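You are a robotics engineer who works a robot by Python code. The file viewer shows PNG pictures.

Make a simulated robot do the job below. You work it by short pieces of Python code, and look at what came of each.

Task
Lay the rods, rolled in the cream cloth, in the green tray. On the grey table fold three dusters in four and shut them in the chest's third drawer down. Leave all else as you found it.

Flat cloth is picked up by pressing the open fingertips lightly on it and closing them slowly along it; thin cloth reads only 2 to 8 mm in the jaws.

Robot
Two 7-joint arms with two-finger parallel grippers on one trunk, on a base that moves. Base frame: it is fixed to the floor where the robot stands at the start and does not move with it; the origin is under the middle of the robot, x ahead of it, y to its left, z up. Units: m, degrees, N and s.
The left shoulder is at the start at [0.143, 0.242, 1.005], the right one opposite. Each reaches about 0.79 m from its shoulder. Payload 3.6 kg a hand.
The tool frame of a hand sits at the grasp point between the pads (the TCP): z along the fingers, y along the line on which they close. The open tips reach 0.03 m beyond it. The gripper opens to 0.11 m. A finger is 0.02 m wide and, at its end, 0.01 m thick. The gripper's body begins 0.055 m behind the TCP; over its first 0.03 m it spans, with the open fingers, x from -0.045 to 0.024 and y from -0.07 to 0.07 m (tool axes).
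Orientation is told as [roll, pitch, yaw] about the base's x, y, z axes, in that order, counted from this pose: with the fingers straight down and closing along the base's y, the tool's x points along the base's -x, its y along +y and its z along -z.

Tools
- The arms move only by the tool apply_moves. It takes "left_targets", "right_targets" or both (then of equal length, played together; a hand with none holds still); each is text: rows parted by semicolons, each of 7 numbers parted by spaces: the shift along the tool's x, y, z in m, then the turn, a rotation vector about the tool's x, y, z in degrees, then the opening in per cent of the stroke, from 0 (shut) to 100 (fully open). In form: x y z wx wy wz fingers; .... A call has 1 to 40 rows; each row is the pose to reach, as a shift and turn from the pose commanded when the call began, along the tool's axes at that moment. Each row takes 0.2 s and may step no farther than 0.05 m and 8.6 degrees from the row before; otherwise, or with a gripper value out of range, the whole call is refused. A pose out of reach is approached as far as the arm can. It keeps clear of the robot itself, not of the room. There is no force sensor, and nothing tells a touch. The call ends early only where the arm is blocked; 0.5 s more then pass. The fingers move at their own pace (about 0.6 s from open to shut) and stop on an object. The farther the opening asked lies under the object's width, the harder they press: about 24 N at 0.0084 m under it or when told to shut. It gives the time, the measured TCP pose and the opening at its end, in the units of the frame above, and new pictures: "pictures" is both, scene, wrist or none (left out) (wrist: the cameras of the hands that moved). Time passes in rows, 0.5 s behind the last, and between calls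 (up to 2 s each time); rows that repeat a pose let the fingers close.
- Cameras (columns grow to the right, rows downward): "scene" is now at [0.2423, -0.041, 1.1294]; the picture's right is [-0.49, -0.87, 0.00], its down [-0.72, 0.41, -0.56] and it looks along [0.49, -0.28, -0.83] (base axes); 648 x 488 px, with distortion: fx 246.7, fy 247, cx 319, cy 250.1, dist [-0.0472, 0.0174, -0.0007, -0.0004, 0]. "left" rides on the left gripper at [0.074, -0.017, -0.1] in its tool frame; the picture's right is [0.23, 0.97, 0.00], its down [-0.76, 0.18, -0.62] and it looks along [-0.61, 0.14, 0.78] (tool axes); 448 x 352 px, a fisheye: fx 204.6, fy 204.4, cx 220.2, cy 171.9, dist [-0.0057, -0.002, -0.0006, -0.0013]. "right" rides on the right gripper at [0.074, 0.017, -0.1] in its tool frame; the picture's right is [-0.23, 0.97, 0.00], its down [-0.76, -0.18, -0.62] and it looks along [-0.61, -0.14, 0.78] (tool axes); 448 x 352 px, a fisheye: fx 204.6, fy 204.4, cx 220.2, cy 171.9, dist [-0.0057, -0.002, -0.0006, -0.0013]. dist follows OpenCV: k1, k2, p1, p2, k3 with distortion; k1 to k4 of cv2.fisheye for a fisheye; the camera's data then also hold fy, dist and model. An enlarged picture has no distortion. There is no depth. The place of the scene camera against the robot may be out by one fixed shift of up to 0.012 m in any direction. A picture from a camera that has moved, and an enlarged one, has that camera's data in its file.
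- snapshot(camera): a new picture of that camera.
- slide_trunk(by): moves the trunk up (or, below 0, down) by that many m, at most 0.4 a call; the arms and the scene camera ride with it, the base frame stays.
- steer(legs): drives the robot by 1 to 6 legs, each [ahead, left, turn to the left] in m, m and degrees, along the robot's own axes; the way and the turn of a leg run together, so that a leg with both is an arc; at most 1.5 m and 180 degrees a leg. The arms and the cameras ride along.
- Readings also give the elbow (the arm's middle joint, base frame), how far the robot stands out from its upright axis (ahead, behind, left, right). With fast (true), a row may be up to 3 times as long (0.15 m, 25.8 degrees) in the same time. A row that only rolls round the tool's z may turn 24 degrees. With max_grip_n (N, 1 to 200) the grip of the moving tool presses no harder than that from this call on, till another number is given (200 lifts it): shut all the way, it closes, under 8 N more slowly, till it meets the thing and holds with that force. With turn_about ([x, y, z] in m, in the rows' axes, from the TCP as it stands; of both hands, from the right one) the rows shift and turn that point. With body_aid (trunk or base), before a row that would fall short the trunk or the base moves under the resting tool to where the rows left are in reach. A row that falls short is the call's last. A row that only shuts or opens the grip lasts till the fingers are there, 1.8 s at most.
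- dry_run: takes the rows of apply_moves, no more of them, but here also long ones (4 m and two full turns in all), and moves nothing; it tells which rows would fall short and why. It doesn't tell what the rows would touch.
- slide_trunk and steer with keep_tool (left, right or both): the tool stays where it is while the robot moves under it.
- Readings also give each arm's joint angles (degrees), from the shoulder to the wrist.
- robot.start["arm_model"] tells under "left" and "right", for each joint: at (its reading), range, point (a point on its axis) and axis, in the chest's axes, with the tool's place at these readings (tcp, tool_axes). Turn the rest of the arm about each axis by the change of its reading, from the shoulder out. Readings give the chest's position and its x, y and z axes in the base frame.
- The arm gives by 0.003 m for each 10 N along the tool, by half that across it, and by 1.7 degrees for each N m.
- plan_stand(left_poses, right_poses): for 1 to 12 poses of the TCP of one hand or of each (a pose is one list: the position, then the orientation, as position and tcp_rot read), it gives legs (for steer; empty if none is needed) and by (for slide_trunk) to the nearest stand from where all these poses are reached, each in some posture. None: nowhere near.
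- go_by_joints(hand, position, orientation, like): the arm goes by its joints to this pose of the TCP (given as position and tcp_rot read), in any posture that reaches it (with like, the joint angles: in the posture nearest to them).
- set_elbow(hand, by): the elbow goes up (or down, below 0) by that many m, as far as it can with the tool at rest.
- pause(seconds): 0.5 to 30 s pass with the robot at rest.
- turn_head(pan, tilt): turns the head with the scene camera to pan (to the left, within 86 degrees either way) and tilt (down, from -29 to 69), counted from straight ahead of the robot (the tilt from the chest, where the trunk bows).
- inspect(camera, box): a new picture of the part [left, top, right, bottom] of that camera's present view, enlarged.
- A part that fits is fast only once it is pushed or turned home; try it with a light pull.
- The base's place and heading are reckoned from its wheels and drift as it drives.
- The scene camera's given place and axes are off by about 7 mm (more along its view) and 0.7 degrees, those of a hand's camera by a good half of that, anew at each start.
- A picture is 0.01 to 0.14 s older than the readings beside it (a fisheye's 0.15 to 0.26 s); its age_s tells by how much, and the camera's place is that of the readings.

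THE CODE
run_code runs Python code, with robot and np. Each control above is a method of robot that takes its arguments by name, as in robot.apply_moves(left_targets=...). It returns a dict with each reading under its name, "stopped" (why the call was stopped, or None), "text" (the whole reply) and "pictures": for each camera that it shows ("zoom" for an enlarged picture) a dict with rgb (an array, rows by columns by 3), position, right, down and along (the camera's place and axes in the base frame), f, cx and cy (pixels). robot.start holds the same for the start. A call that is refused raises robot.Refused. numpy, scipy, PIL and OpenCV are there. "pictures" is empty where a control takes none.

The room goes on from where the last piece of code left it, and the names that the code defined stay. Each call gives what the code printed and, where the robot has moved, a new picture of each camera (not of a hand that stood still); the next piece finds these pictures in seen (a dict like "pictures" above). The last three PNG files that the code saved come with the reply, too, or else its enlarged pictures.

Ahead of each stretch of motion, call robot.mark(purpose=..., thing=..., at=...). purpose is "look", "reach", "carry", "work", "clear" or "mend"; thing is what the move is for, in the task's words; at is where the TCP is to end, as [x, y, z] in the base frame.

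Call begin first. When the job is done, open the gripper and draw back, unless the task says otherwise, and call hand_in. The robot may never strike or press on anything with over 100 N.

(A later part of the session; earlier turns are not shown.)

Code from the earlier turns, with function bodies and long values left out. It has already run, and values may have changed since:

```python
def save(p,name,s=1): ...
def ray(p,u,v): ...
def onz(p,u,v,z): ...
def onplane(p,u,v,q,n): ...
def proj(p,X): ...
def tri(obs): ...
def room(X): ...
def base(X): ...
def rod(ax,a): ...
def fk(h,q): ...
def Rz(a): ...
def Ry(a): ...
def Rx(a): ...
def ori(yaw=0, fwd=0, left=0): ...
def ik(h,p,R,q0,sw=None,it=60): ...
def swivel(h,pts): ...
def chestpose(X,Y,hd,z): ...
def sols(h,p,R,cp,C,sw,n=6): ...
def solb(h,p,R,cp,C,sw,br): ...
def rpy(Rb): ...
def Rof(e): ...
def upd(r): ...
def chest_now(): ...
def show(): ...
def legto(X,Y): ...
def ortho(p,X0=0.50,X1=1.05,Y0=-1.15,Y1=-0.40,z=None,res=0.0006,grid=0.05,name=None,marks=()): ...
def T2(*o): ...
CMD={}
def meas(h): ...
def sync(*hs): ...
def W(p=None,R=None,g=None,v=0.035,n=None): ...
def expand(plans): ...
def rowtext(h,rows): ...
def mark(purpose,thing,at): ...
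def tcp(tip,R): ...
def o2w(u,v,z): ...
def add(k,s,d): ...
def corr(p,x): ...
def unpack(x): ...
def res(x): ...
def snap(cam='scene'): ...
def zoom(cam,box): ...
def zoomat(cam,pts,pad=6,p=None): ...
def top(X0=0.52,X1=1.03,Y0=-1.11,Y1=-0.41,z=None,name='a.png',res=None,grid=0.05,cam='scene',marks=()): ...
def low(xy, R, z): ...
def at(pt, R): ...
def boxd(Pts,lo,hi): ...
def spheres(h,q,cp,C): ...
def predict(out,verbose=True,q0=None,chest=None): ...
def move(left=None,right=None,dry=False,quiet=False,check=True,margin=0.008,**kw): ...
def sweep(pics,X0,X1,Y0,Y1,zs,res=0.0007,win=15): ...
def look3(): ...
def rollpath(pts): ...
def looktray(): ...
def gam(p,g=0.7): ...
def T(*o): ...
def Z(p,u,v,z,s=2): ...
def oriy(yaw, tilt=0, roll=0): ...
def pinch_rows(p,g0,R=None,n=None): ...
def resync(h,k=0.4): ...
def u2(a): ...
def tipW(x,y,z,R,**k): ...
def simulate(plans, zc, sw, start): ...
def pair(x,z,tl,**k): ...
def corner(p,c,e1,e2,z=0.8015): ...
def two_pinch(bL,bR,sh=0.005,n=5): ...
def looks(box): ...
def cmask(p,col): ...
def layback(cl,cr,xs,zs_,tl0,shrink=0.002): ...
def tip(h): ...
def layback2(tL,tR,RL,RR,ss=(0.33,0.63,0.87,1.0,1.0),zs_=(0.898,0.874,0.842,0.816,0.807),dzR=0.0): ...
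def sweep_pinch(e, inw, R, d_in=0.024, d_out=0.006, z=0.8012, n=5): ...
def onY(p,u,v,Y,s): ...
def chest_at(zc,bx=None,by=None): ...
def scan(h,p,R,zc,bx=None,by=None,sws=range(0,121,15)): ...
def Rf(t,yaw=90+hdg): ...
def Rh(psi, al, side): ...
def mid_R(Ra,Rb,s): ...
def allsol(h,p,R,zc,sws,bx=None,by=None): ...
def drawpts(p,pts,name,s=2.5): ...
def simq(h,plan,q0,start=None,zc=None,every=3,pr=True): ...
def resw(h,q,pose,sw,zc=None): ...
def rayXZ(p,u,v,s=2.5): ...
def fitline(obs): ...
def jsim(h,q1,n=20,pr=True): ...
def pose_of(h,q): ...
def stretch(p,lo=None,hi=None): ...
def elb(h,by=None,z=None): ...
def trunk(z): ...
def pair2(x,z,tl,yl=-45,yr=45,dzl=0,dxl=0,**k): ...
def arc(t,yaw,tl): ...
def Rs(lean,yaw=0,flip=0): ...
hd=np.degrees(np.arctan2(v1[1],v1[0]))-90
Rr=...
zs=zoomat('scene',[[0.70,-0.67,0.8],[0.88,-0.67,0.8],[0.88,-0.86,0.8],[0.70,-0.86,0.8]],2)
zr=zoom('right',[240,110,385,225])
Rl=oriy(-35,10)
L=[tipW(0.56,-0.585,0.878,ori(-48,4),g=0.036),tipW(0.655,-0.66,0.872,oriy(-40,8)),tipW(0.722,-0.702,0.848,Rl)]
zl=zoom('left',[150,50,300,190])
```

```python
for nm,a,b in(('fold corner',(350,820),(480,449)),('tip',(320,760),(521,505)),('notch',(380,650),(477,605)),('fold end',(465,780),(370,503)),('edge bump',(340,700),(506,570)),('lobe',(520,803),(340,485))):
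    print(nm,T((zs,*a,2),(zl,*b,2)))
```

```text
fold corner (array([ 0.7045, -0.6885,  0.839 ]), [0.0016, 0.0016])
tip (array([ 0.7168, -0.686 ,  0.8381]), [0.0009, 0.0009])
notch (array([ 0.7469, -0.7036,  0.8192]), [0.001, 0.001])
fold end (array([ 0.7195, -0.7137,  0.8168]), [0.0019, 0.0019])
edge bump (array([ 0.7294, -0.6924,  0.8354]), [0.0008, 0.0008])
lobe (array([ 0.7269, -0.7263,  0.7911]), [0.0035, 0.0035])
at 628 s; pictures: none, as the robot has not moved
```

```python
Rl=oriy(-90,0,4);inw=np.array([1.,0])
p0,g0,rows=sweep_pinch([0.7225,-0.7215],inw,Rl,d_in=0.022,d_out=0.009,z=0.8013)
L=[tipW(0.727,-0.715,0.835,oriy(-78,2,3),g=g0),W(p0+[0,0,0.013],Rl)]
move(left=L)
save(zoom('left',[150,60,290,190]),'a.png',1.8)
```

```text
left at [ 0.7273 -0.7202  0.8451] err mm [0.4 1.3 0.9] rot [ 0.1 -0.2 -0.4] gap 0.0315 elb [ 0.56 -0.5   1.13] q [48, -15, -71, 40, 60, -87, -5] chest z 1.3328
at 630 s; pictures: scene, left, a.png
```

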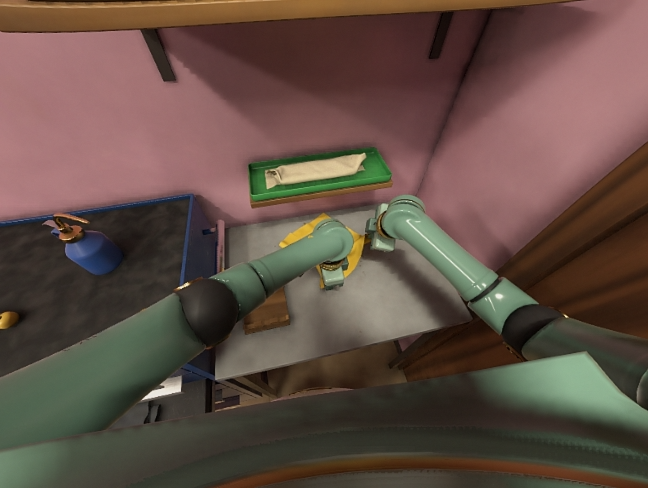

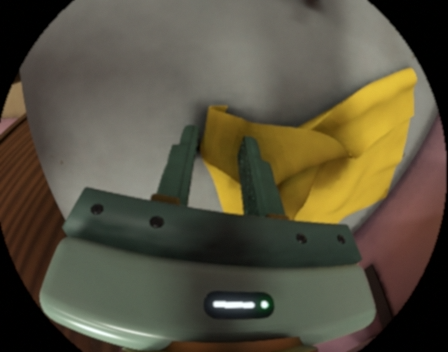

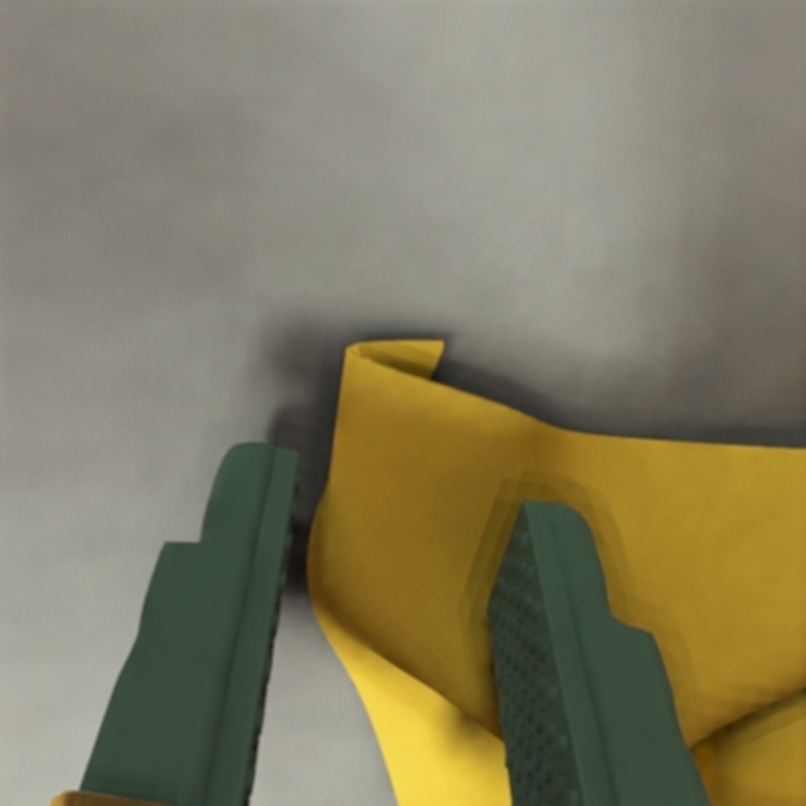

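```python
e=meas('left')[0]-CMD['left'][0]
p0,g0,rows=sweep_pinch([0.7215,-0.720],inw,Rl,d_in=0.022,d_out=0.009,z=0.8012)
for w in rows:
    if w['p'] is not None: w['p']=w['p']-e
move(left=rows)
save(zoom('left',[150,60,290,190]),'a.png',1.6)
print(tip('left'),tip('right'),np.linalg.norm(tip('left')-tip('right')))
```

```text
left at [ 0.7371 -0.7216  0.8315] err mm [-0.9 -0.3  2. ] rot [ 0.3  0.2 -0.3] gap 0.0029 elb [ 0.55 -0.53  1.15] q [50, -21, -70, 25, 60, -78, -14] chest z 1.3328
[ 0.7401 -0.7213  0.7995] [ 0.815 -0.87   0.885] 0.18715104082387882
at 632 s; pictures: scene, left, a.png
```

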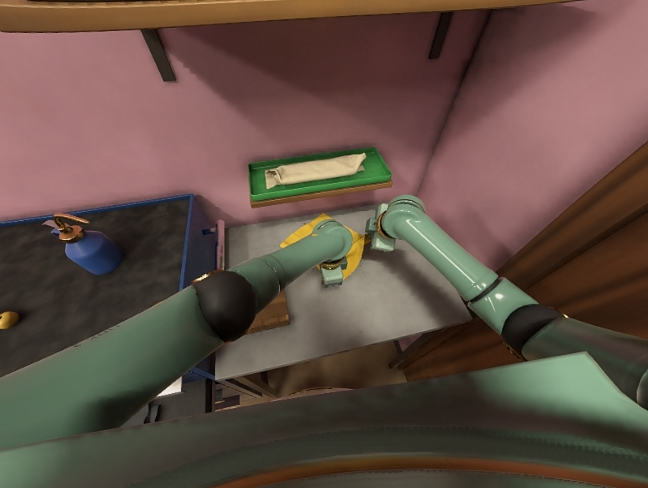

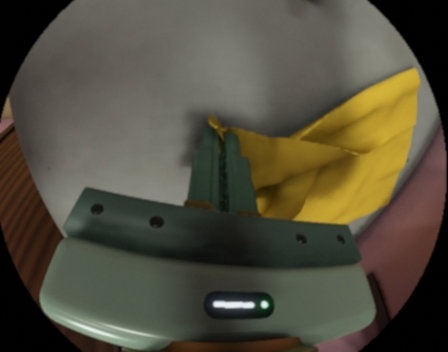

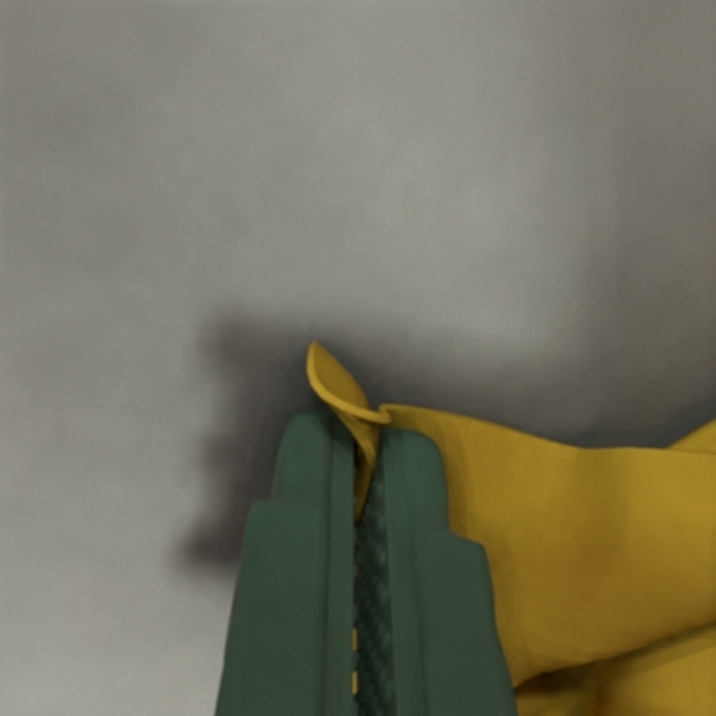

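```python
resync('left',0.6)
elb('right',-0.028)
yc,hw=-0.785,0.097
a1=(tipW(0.728,-0.712,0.86,ori(-88,8)),tipW(0.775,-0.874,0.89,ori(74,26)))
ws=[a1,pair2(0.70,0.93,18,-88,82)]
mark('work','yellow duster',[0.69,-0.882,0.96])
move(left=[w[0] for w in ws],right=[w[1] for w in ws])
zs=zoomat('scene',[[0.62,-0.6,0.8],[0.95,-0.6,0.8],[0.95,-0.95,0.8],[0.64,-0.92,0.95]],2);save(zs,'b.png',1.6)
save(gam(snap('left'),0.7),'a.png',2);save(gam(snap('right'),0.7),'c.png',2)
```

```text
right elbow [ 0.42  -0.927  1.046] None [19, 13, -16, 91, 36, -87, -31] err [ 0.2 -0.2  1.6]
left at [ 0.6902 -0.6884  0.9568] err mm [-0.5 -0.4 -1.7] rot [ 0.   0.1 -0. ] gap 0.0029 elb [ 0.57 -0.41  1.11] q [47, 2, -75, 91, 66, -119, 32] chest z 1.3317
right at [ 0.6911 -0.8818  0.9567] err mm [ 0.3  0.2 -1.8] rot [-0.1 -0.1  0. ] gap 0.0019 elb [ 0.37 -0.94  1.03] q [8, 16, -11, 116, 57, -124, -26] chest z 1.3317
at 635 s; pictures: scene, right, left, b.png, a.png, c.png
```

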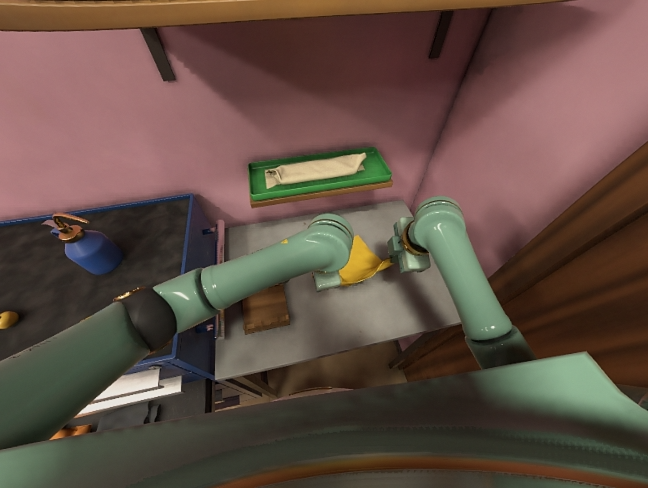

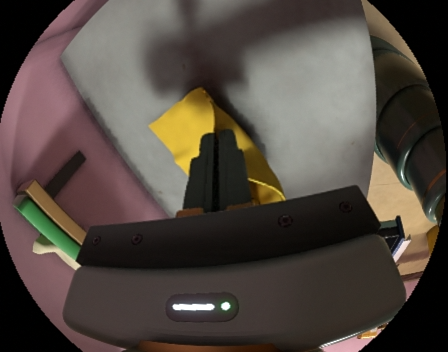

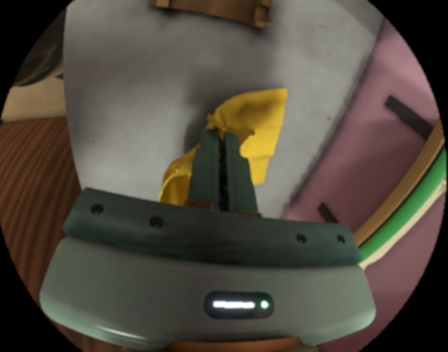

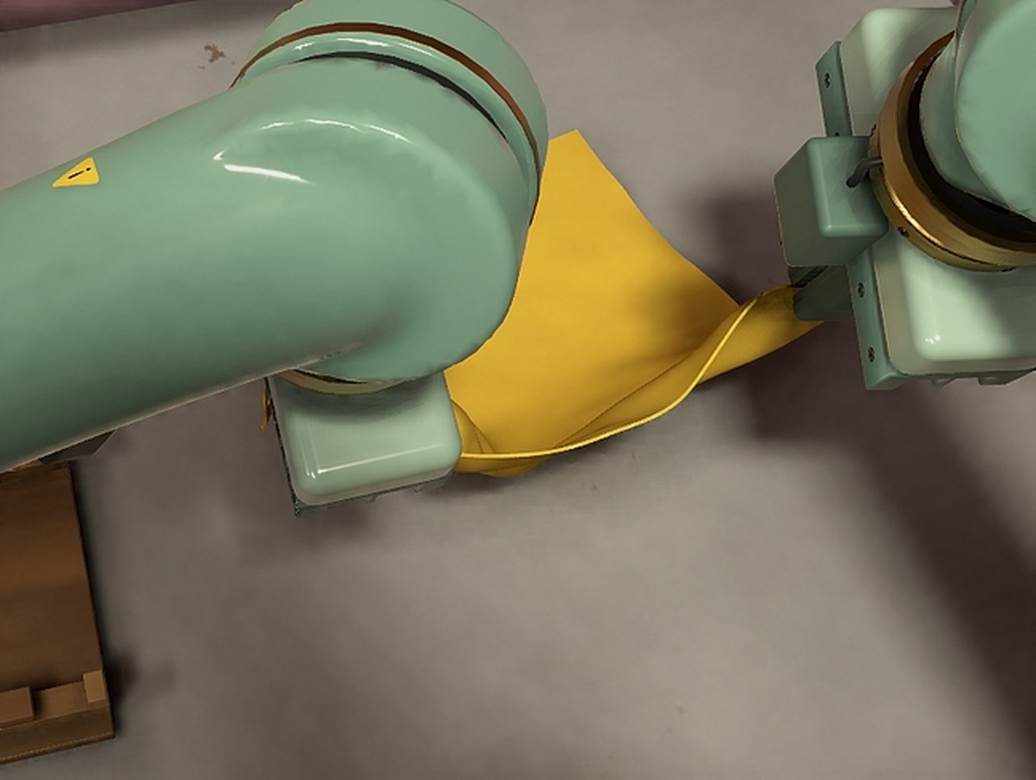

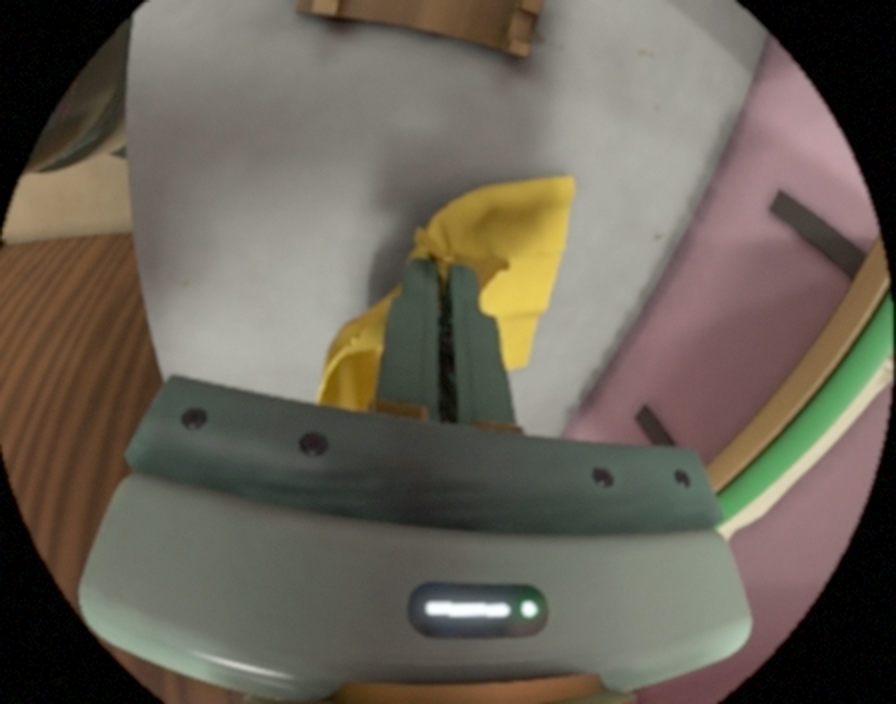

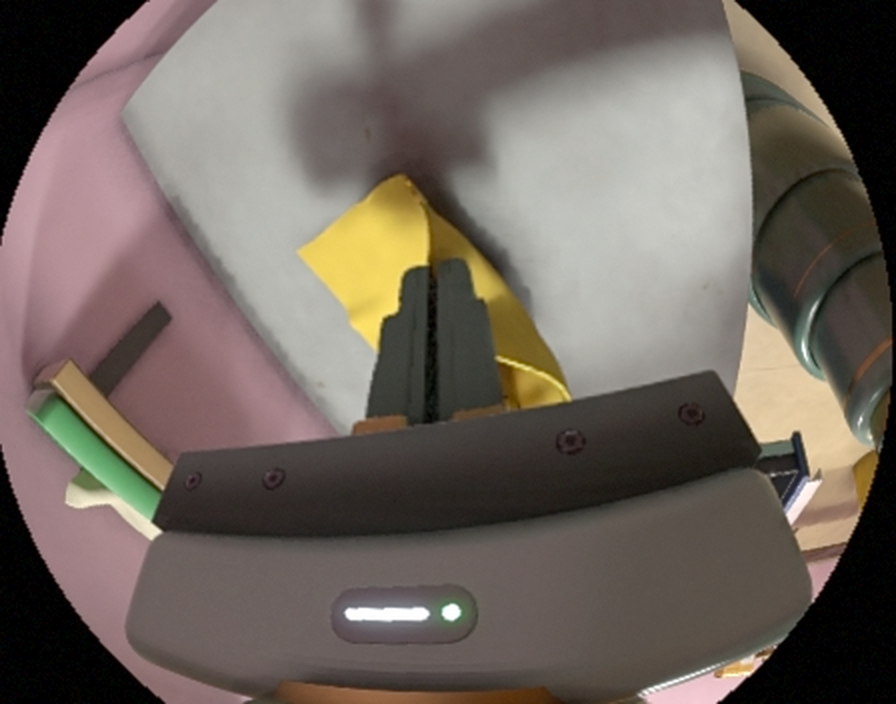

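```python
trunk(1.39)
hw=0.103
ws=[pair2(0.675,1.0,22,-88,86),pair2(0.636,1.075,26,-88,88)]
L=[w[0] for w in ws];Rr=[w[1] for w in ws]
move(left=L,right=Rr,dry=True)
```

```text
t 636.3 stop None base [ 0.2955 -0.6162] -3.7 chest [ 0.3052 -0.6154  1.3904] out [0.451, 0.311, 0.299, 0.395]
  left [ 0.6903 -0.6887  0.9571] z [ 0.31 -0.   -0.95] y [0.95 0.04 0.31] gap 0.0029 elb [ 0.553 -0.41   1.164] q [44.0, 1.0, -79.0, 80.0, 57.0, -103.0, 24.0] sw 52
  right [ 0.6916 -0.8817  0.9562] z [ 0.31 -0.   -0.95] y [-0.94  0.14 -0.31] gap 0.0019 elb [ 0.354 -0.946  1.095] q [6.0, 18.0, -15.0, 105.0, 47.0, -105.0, -34.0] sw 23
 pred left 6 rows bad [] elbow [ 0.55 -0.42  1.16] [ 0.56 -0.4   1.16] q [43, 0, -78, 87, 59, -159, 28] [44, 4, -73, 112, 86, -110, 65]
 pred right 6 rows bad [] elbow [ 0.32 -0.96  1.09] [ 0.35 -0.95  1.09] q [0, 18, -13, 111, 50, -139, -33] [4, 20, -6, 140, 71, -110, -18]
  every row is in reach
at 636 s; pictures: scene
```

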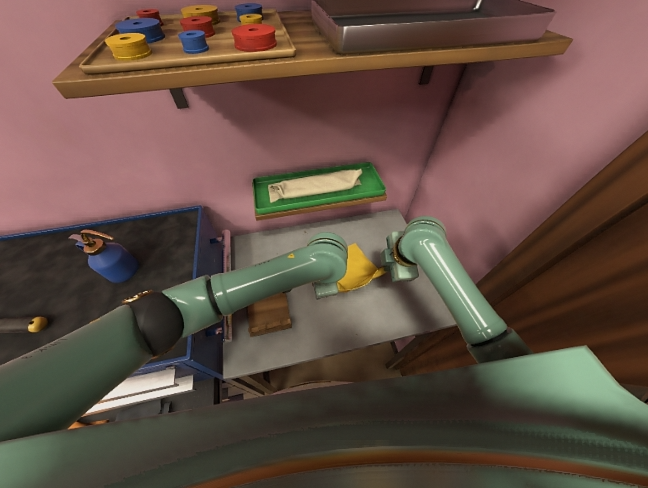

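```python
mark('work','yellow duster',[0.623,-0.888,1.10])
move(left=L,right=Rr)
zs=zoomat('scene',[[0.55,-0.6,0.8],[0.75,-0.95,0.8],[0.6,-0.62,1.08],[0.6,-0.92,1.08]]);save(zs,'b.png',1.4)
zl=zoom('left',[110,10,310,210]);zr=zoom('right',[130,10,330,210]);save(zl,'a.png',1.8);save(zr,'c.png',1.8)
```

```text
left at [ 0.6216 -0.6819  1.1013] err mm [-1.3  0.1 -0.7] rot [-0.1 -0.1 -0.2] gap 0.0032 elb [ 0.57 -0.41  1.18] q [47, 2, -77, 112, 87, -155, 66] chest z 1.39
right at [ 0.6226 -0.8854  1.1017] err mm [-0.3  2.6 -0.3] rot [-0.4 -0.1 -0.1] gap 0.0019 elb [ 0.32 -0.96  1.09] q [0, 19, -6, 140, 70, -140, -17] chest z 1.39
at 640 s; pictures: scene, right, left, b.png, a.png, c.png
```

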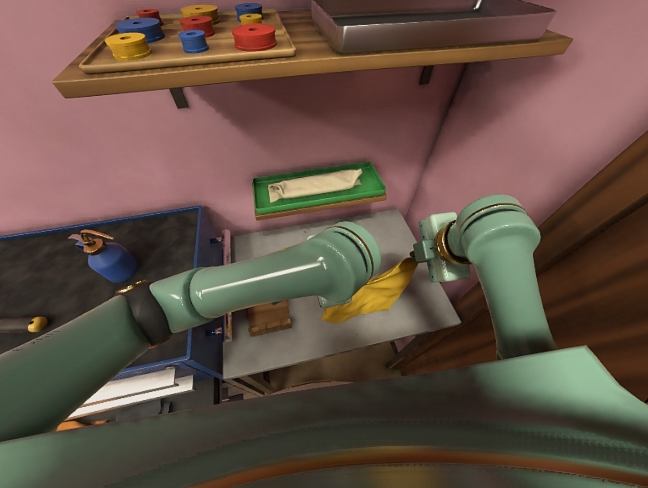

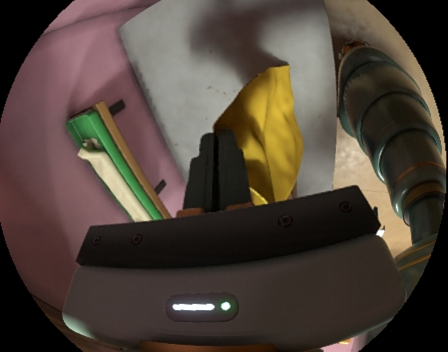

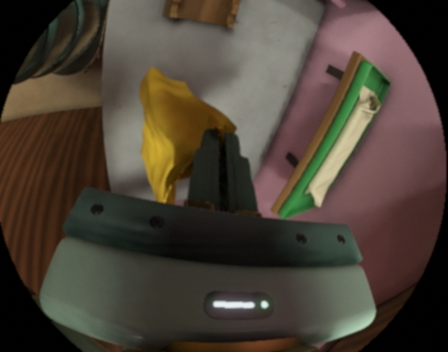

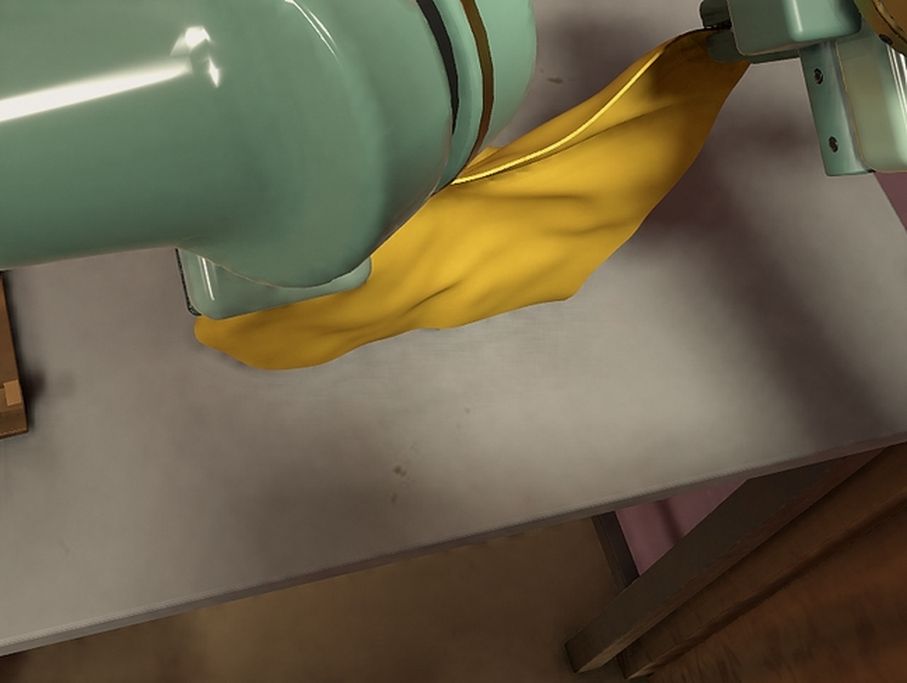

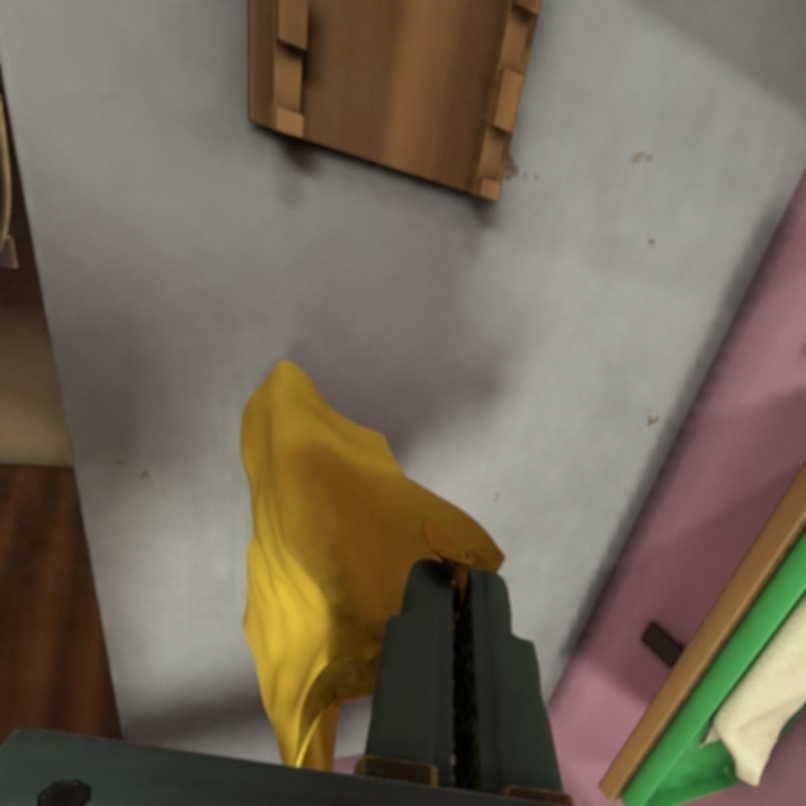

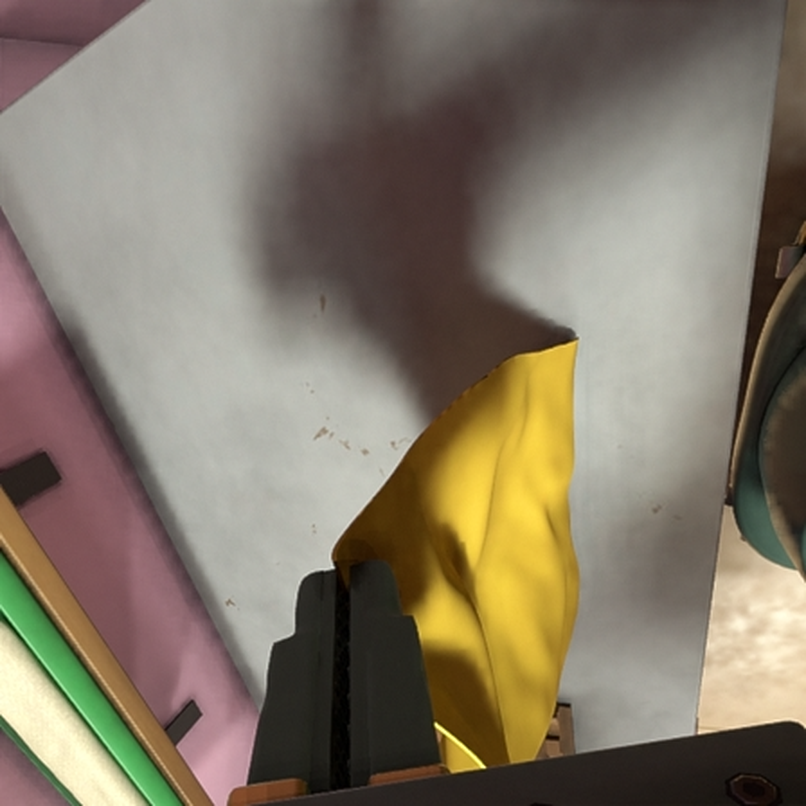

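```python
show();print(yc,hw,hd)
ps=snap('scene');pl=snap('left');pr=snap('right')
p=zoomat('scene',[[0.55,-0.6,0.8],[0.55,-0.98,0.8],[0.85,-0.6,0.8],[0.85,-0.98,0.8],[0.636,-0.66,1.09],[0.636,-0.9,1.09]],6)
save(p,'a.png');save(pl,'b.png',2);save(pr,'c.png',2)
print(room(ps['position']))
```

```text
t 638.0 stop None base [ 0.2955 -0.6162] -3.7 chest [ 0.3052 -0.6154  1.39  ] out [0.372, 0.311, 0.301, 0.405]
  left [ 0.6216 -0.6819  1.1013] z [ 0.44 -0.   -0.9 ] y [0.9  0.03 0.44] gap 0.0032 elb [ 0.567 -0.41   1.175] q [47.0, 2.0, -77.0, 112.0, 87.0, -155.0, 66.0] sw 48
  right [ 0.6226 -0.8854  1.1017] z [ 0.44 -0.01 -0.9 ] y [-0.9   0.03 -0.44] gap 0.0019 elb [ 0.324 -0.958  1.094] q [0.0, 19.0, -6.0, 140.0, 70.0, -140.0, -17.0] sw 21
-0.785 0.103 -16.85839876773828
[ 0.3943 -0.6264  1.5107]
at 642 s; pictures: a.png, b.png, c.png
```

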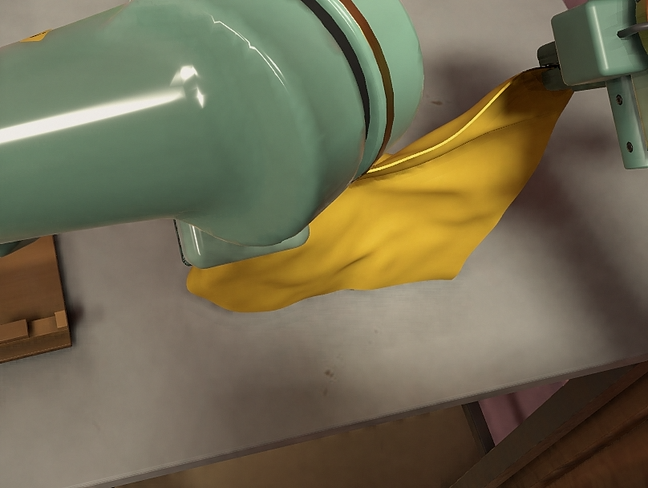

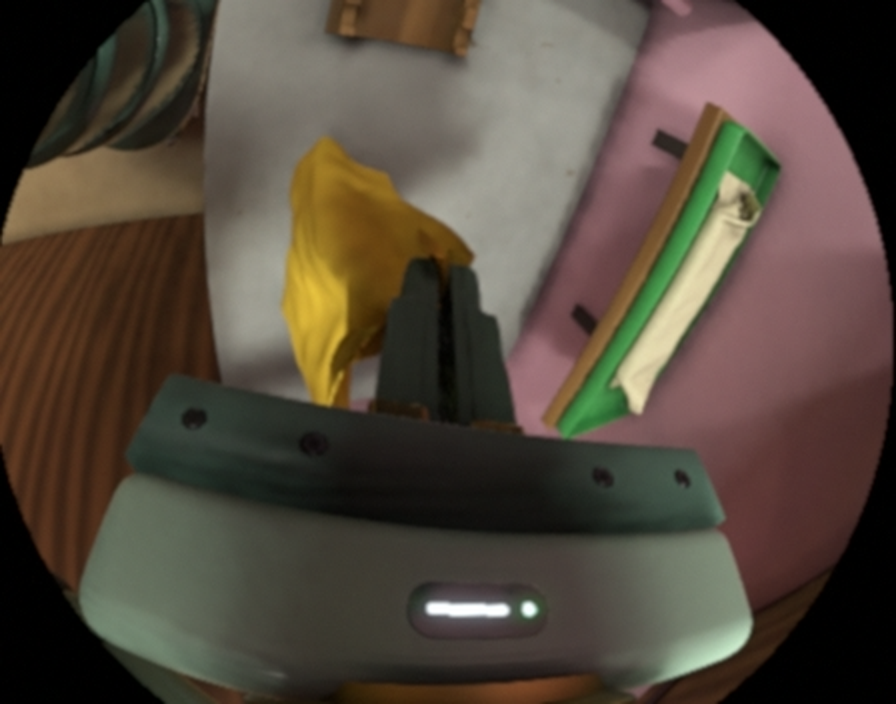

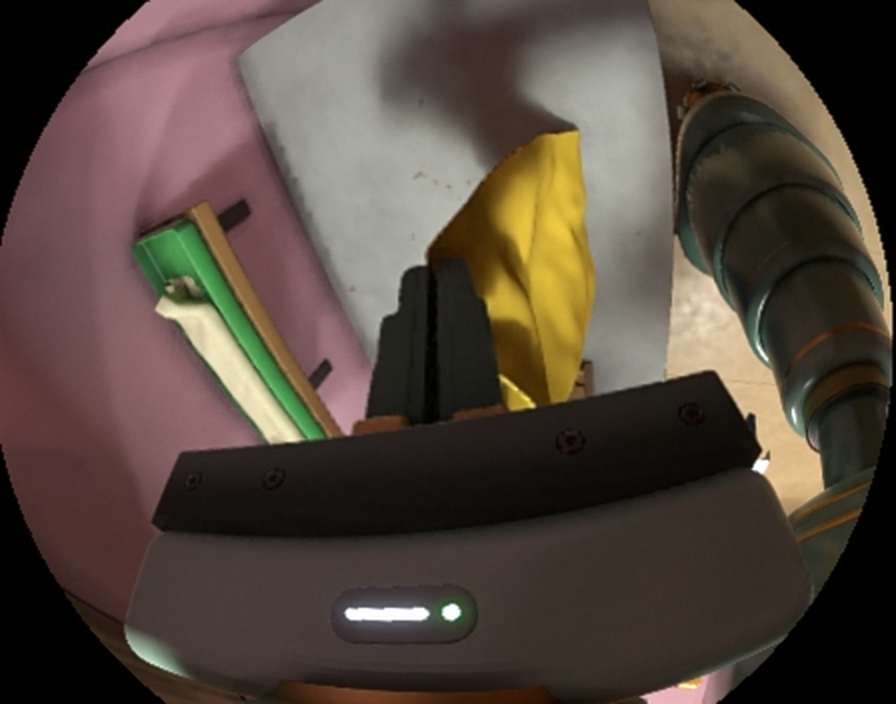

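```python
zl=zoom('left',[125,50,255,155]);zr=zoom('right',[200,45,330,150])
save(zl,'b.png',2);save(zr,'c.png',2)
print(zl['rgb'].shape)
for u,v in[(325,140),(388,172),(295,170)]:print(Z(pl,u,v,0.8))
for u,v in[(578,130),(545,133)]:print(Z(pr,u,v,0.8))
for u,v in[(455,277),(350,290),(245,312),(190,275)]:print(Z(p,u,v,0.8,1))
```

```text
(448, 448, 3)
[ 0.652  -0.6988  0.8   ]
[ 0.7234 -0.7282  0.8   ]
[ 0.6268 -0.7302  0.8   ]
[ 0.6274 -0.8821  0.8   ]
[ 0.6592 -0.8815  0.8   ]
[ 0.6246 -0.8894  0.8   ]
[ 0.6311 -0.8077  0.8   ]
[ 0.6309 -0.7256  0.8   ]
[ 0.6676 -0.6914  0.8   ]
at 642 s; pictures: b.png, c.png
```

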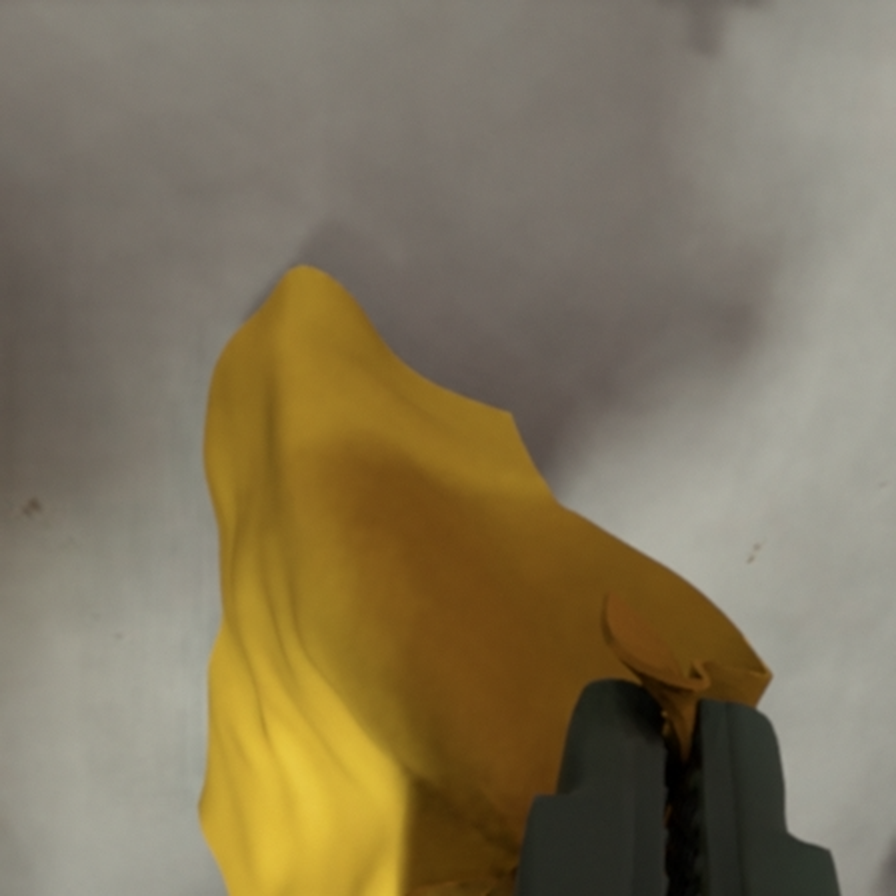

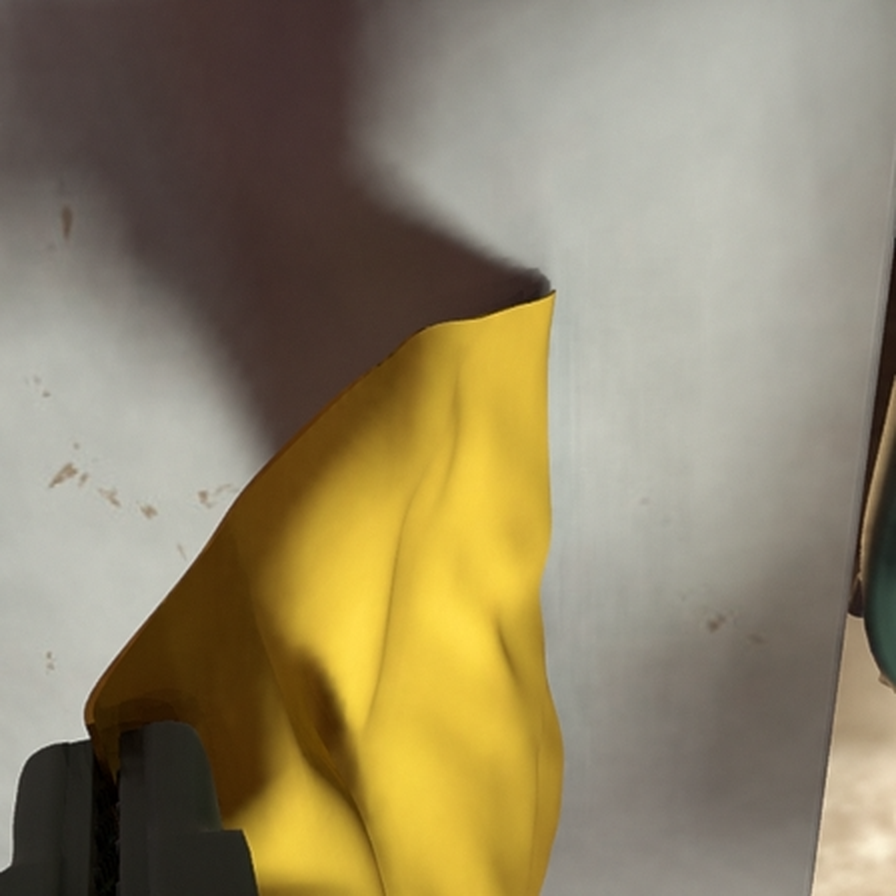

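```python
hw=0.110
for x,z,tl in[(0.645,1.10,27),(0.655,1.10,27),(0.64,1.10,28)]:
    a,b=pair2(x,z,tl,-88,88,v=0.015)
    print(x,z,tl);move(left=[a],right=[b],dry=True)
```

```text
0.645 1.1 27
 pred left 2 rows bad [] elbow [ 0.57 -0.41  1.18] [ 0.58 -0.41  1.2 ] q [49, 2, -77, 113, 92, -160, 70] [52, 2, -76, 114, 96, -158, 73]
 pred right 2 rows bad [] elbow [ 0.33 -0.97  1.1 ] [ 0.35 -0.96  1.1 ] q [2, 20, -5, 141, 75, -148, -14] [4, 20, -4, 141, 80, -144, -11]
  every row is in reach
0.655 1.1 27
 pred left 3 rows bad [] elbow [ 0.57 -0.41  1.18] [ 0.58 -0.41  1.19] q [48, 2, -76, 112, 89, -158, 67] [51, 2, -75, 113, 93, -156, 68]
 pred right 3 rows bad [] elbow [ 0.33 -0.97  1.09] [ 0.36 -0.96  1.1 ] q [2, 20, -5, 139, 74, -147, -16] [6, 20, -4, 140, 80, -142, -11]
  every row is in reach
0.64 1.1 28
 pred left 2 rows bad [] elbow [ 0.57 -0.41  1.18] [ 0.59 -0.41  1.2 ] q [49, 2, -78, 114, 92, -161, 71] [52, 2, -77, 115, 97, -159, 75]
 pred right 2 rows bad [] elbow [ 0.33 -0.97  1.1 ] [ 0.34 -0.96  1.1 ] q [1, 20, -4, 141, 74, -146, -15] [3, 20, -3, 142, 78, -143, -13]
  every row is in reach
at 642 s; pictures: scene
```

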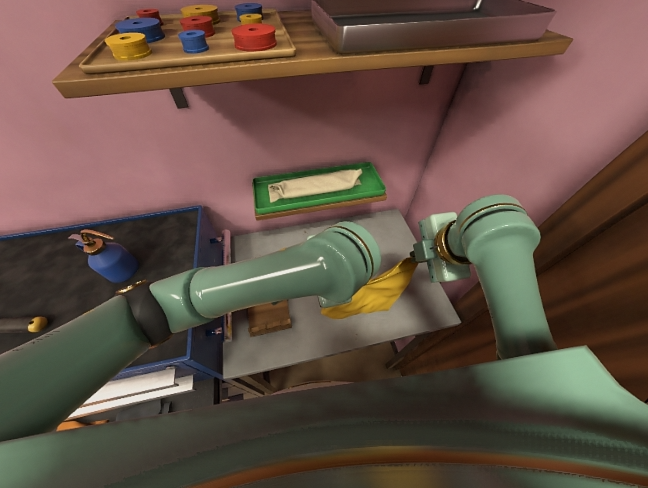

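```python
hw=0.111
a,b=pair2(0.645,1.10,27,-88,88,v=0.012)
mark('work','yellow duster',b['p'])
move(left=[a],right=[b])
zl=zoom('left',[125,50,255,155]);zr=zoom('right',[200,45,330,150])
p=zoomat('scene',[[0.55,-0.6,0.8],[0.55,-0.98,0.8],[0.85,-0.6,0.8],[0.85,-0.98,0.8],[0.636,-0.66,1.09],[0.636,-0.9,1.09]],6)
save(p,'a.png',1.5);save(zl,'b.png',2);save(zr,'c.png',2)
```

```text
left at [ 0.629  -0.6749  1.1255] err mm [-2.4 -0.9 -1.2] rot [-0.4 -0.1  0.2] gap 0.0032 elb [ 0.6  -0.4   1.21] q [56, 4, -80, 115, 94, -153, 72] chest z 1.3908
right at [ 0.6339 -0.8957  1.1272] err mm [2.5 0.3 0.5] rot [ 0.1  0.2 -0.1] gap 0.0019 elb [ 0.35 -0.99  1.11] q [5, 24, -6, 140, 80, -144, -10] chest z 1.3908
at 645 s; pictures: scene, right, left, a.png, b.png, c.png
```

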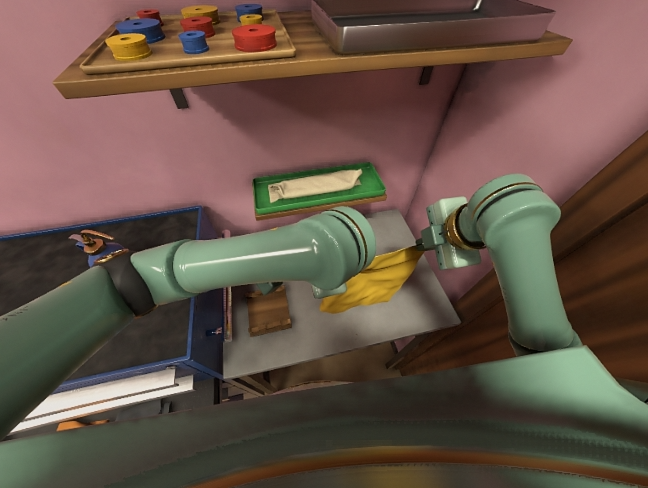

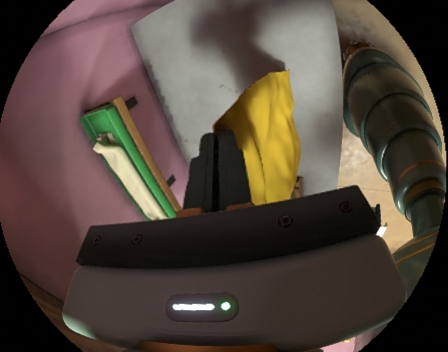

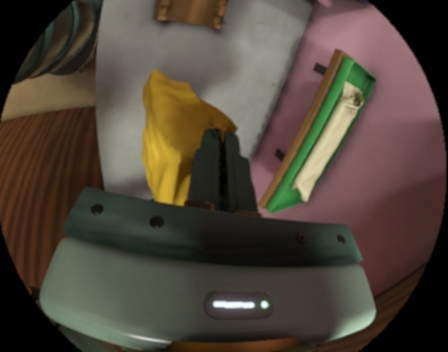

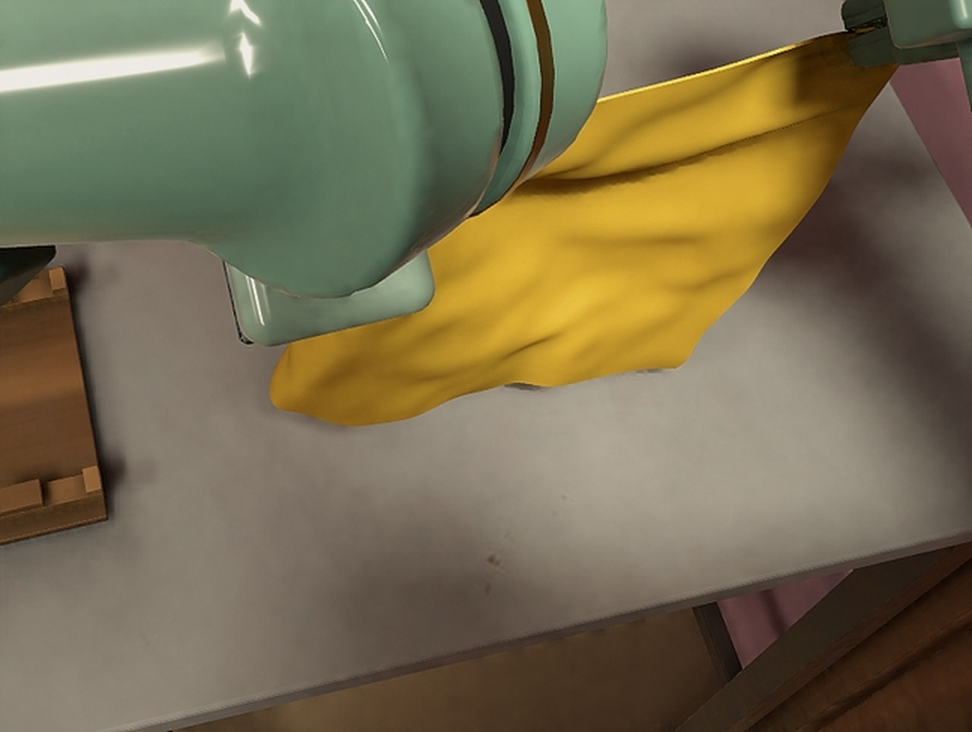

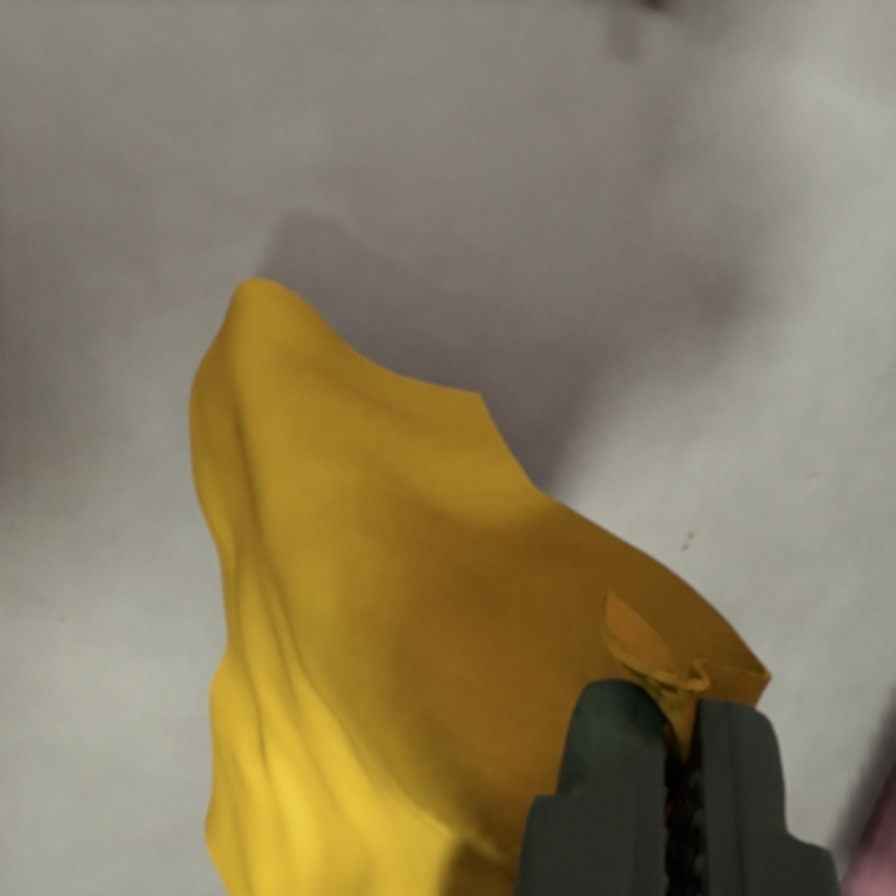

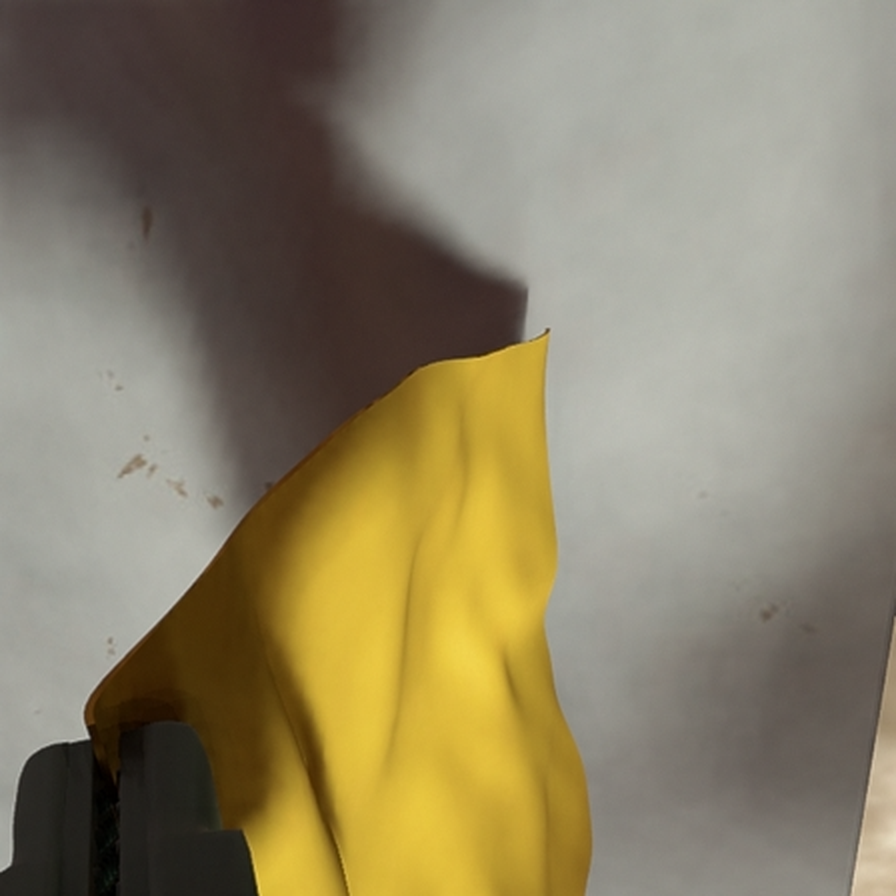

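```python
print('right corner',T((p,680,367,1.5),(zr,548,330,2)))
print('right kink',T((p,706,333,1.5),(zr,420,368,2)))
print('right side',T((p,765,265,1.5),(zr,245,520,2)))
print('mid notch',T((p,505,385,1.5),(zr,548,605,2)),T((p,505,385,1.5),(zl,228,645,2)))
print('left ridge',T((p,272,400,1.5),(zl,250,280,2)))
print('left bulge',T((p,350,425,1.5),(zl,190,400,2)))
for z in(0.82,0.84,0.86):print(z,Z(zl,482,395,z))
for z in(0.86,0.89,0.92):print(z,Z(zl,540,490,z))
for z in(1.0,1.03,1.06,1.08):print(z,Z(zl,770,678,z),Z(zr,88,712,z))
print(room(zl['position']),room(zr['position']))
zl2=zoom('left',[150,90,250,190]);save(zl2,'b.png',2)
zr2=zoom('right',[190,100,310,220]);save(zr2,'c.png',2)
```

```text
right corner (array([ 0.6384, -0.8837,  0.8366]), [0.0015, 0.0015])
right kink (array([ 0.654 , -0.8898,  0.8689]), [0.0141, 0.0141])
right side (array([ 0.6522, -0.8887,  0.9732]), [0.027, 0.027])
mid notch (array([ 0.6441, -0.7974,  0.8348]), [0.002, 0.002]) (array([ 0.6381, -0.7912,  0.8621]), [0.0021, 0.0021])
left ridge (array([ 0.6344, -0.6767,  0.902 ]), [0.0013, 0.0013])
left bulge (array([ 0.6243, -0.7111,  0.8827]), [0.0001, 0.0001])
0.82 [ 0.7289 -0.7199  0.82  ]
0.84 [ 0.7204 -0.7137  0.84  ]
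0.86 [ 0.7119 -0.7074  0.86  ]
0.86 [ 0.7372 -0.735   0.86  ]
0.89 [ 0.7223 -0.7233  0.89  ]
0.92 [ 0.7074 -0.7116  0.92  ]
1.0 [ 0.7403 -0.7226  1.    ] [ 0.7213 -0.8524  1.    ]
1.03 [ 0.7148 -0.7048  1.03  ] [ 0.7   -0.869  1.03 ]
1.06 [ 0.6894 -0.6869  1.06  ] [ 0.6786 -0.8857  1.06  ]
1.08 [ 0.6724 -0.675   1.08  ] [ 0.6644 -0.8967  1.08  ]
[ 0.5653 -0.5998  1.2062] [ 0.5736 -0.9675  1.2076]
at 645 s; pictures: b.png, c.png
```

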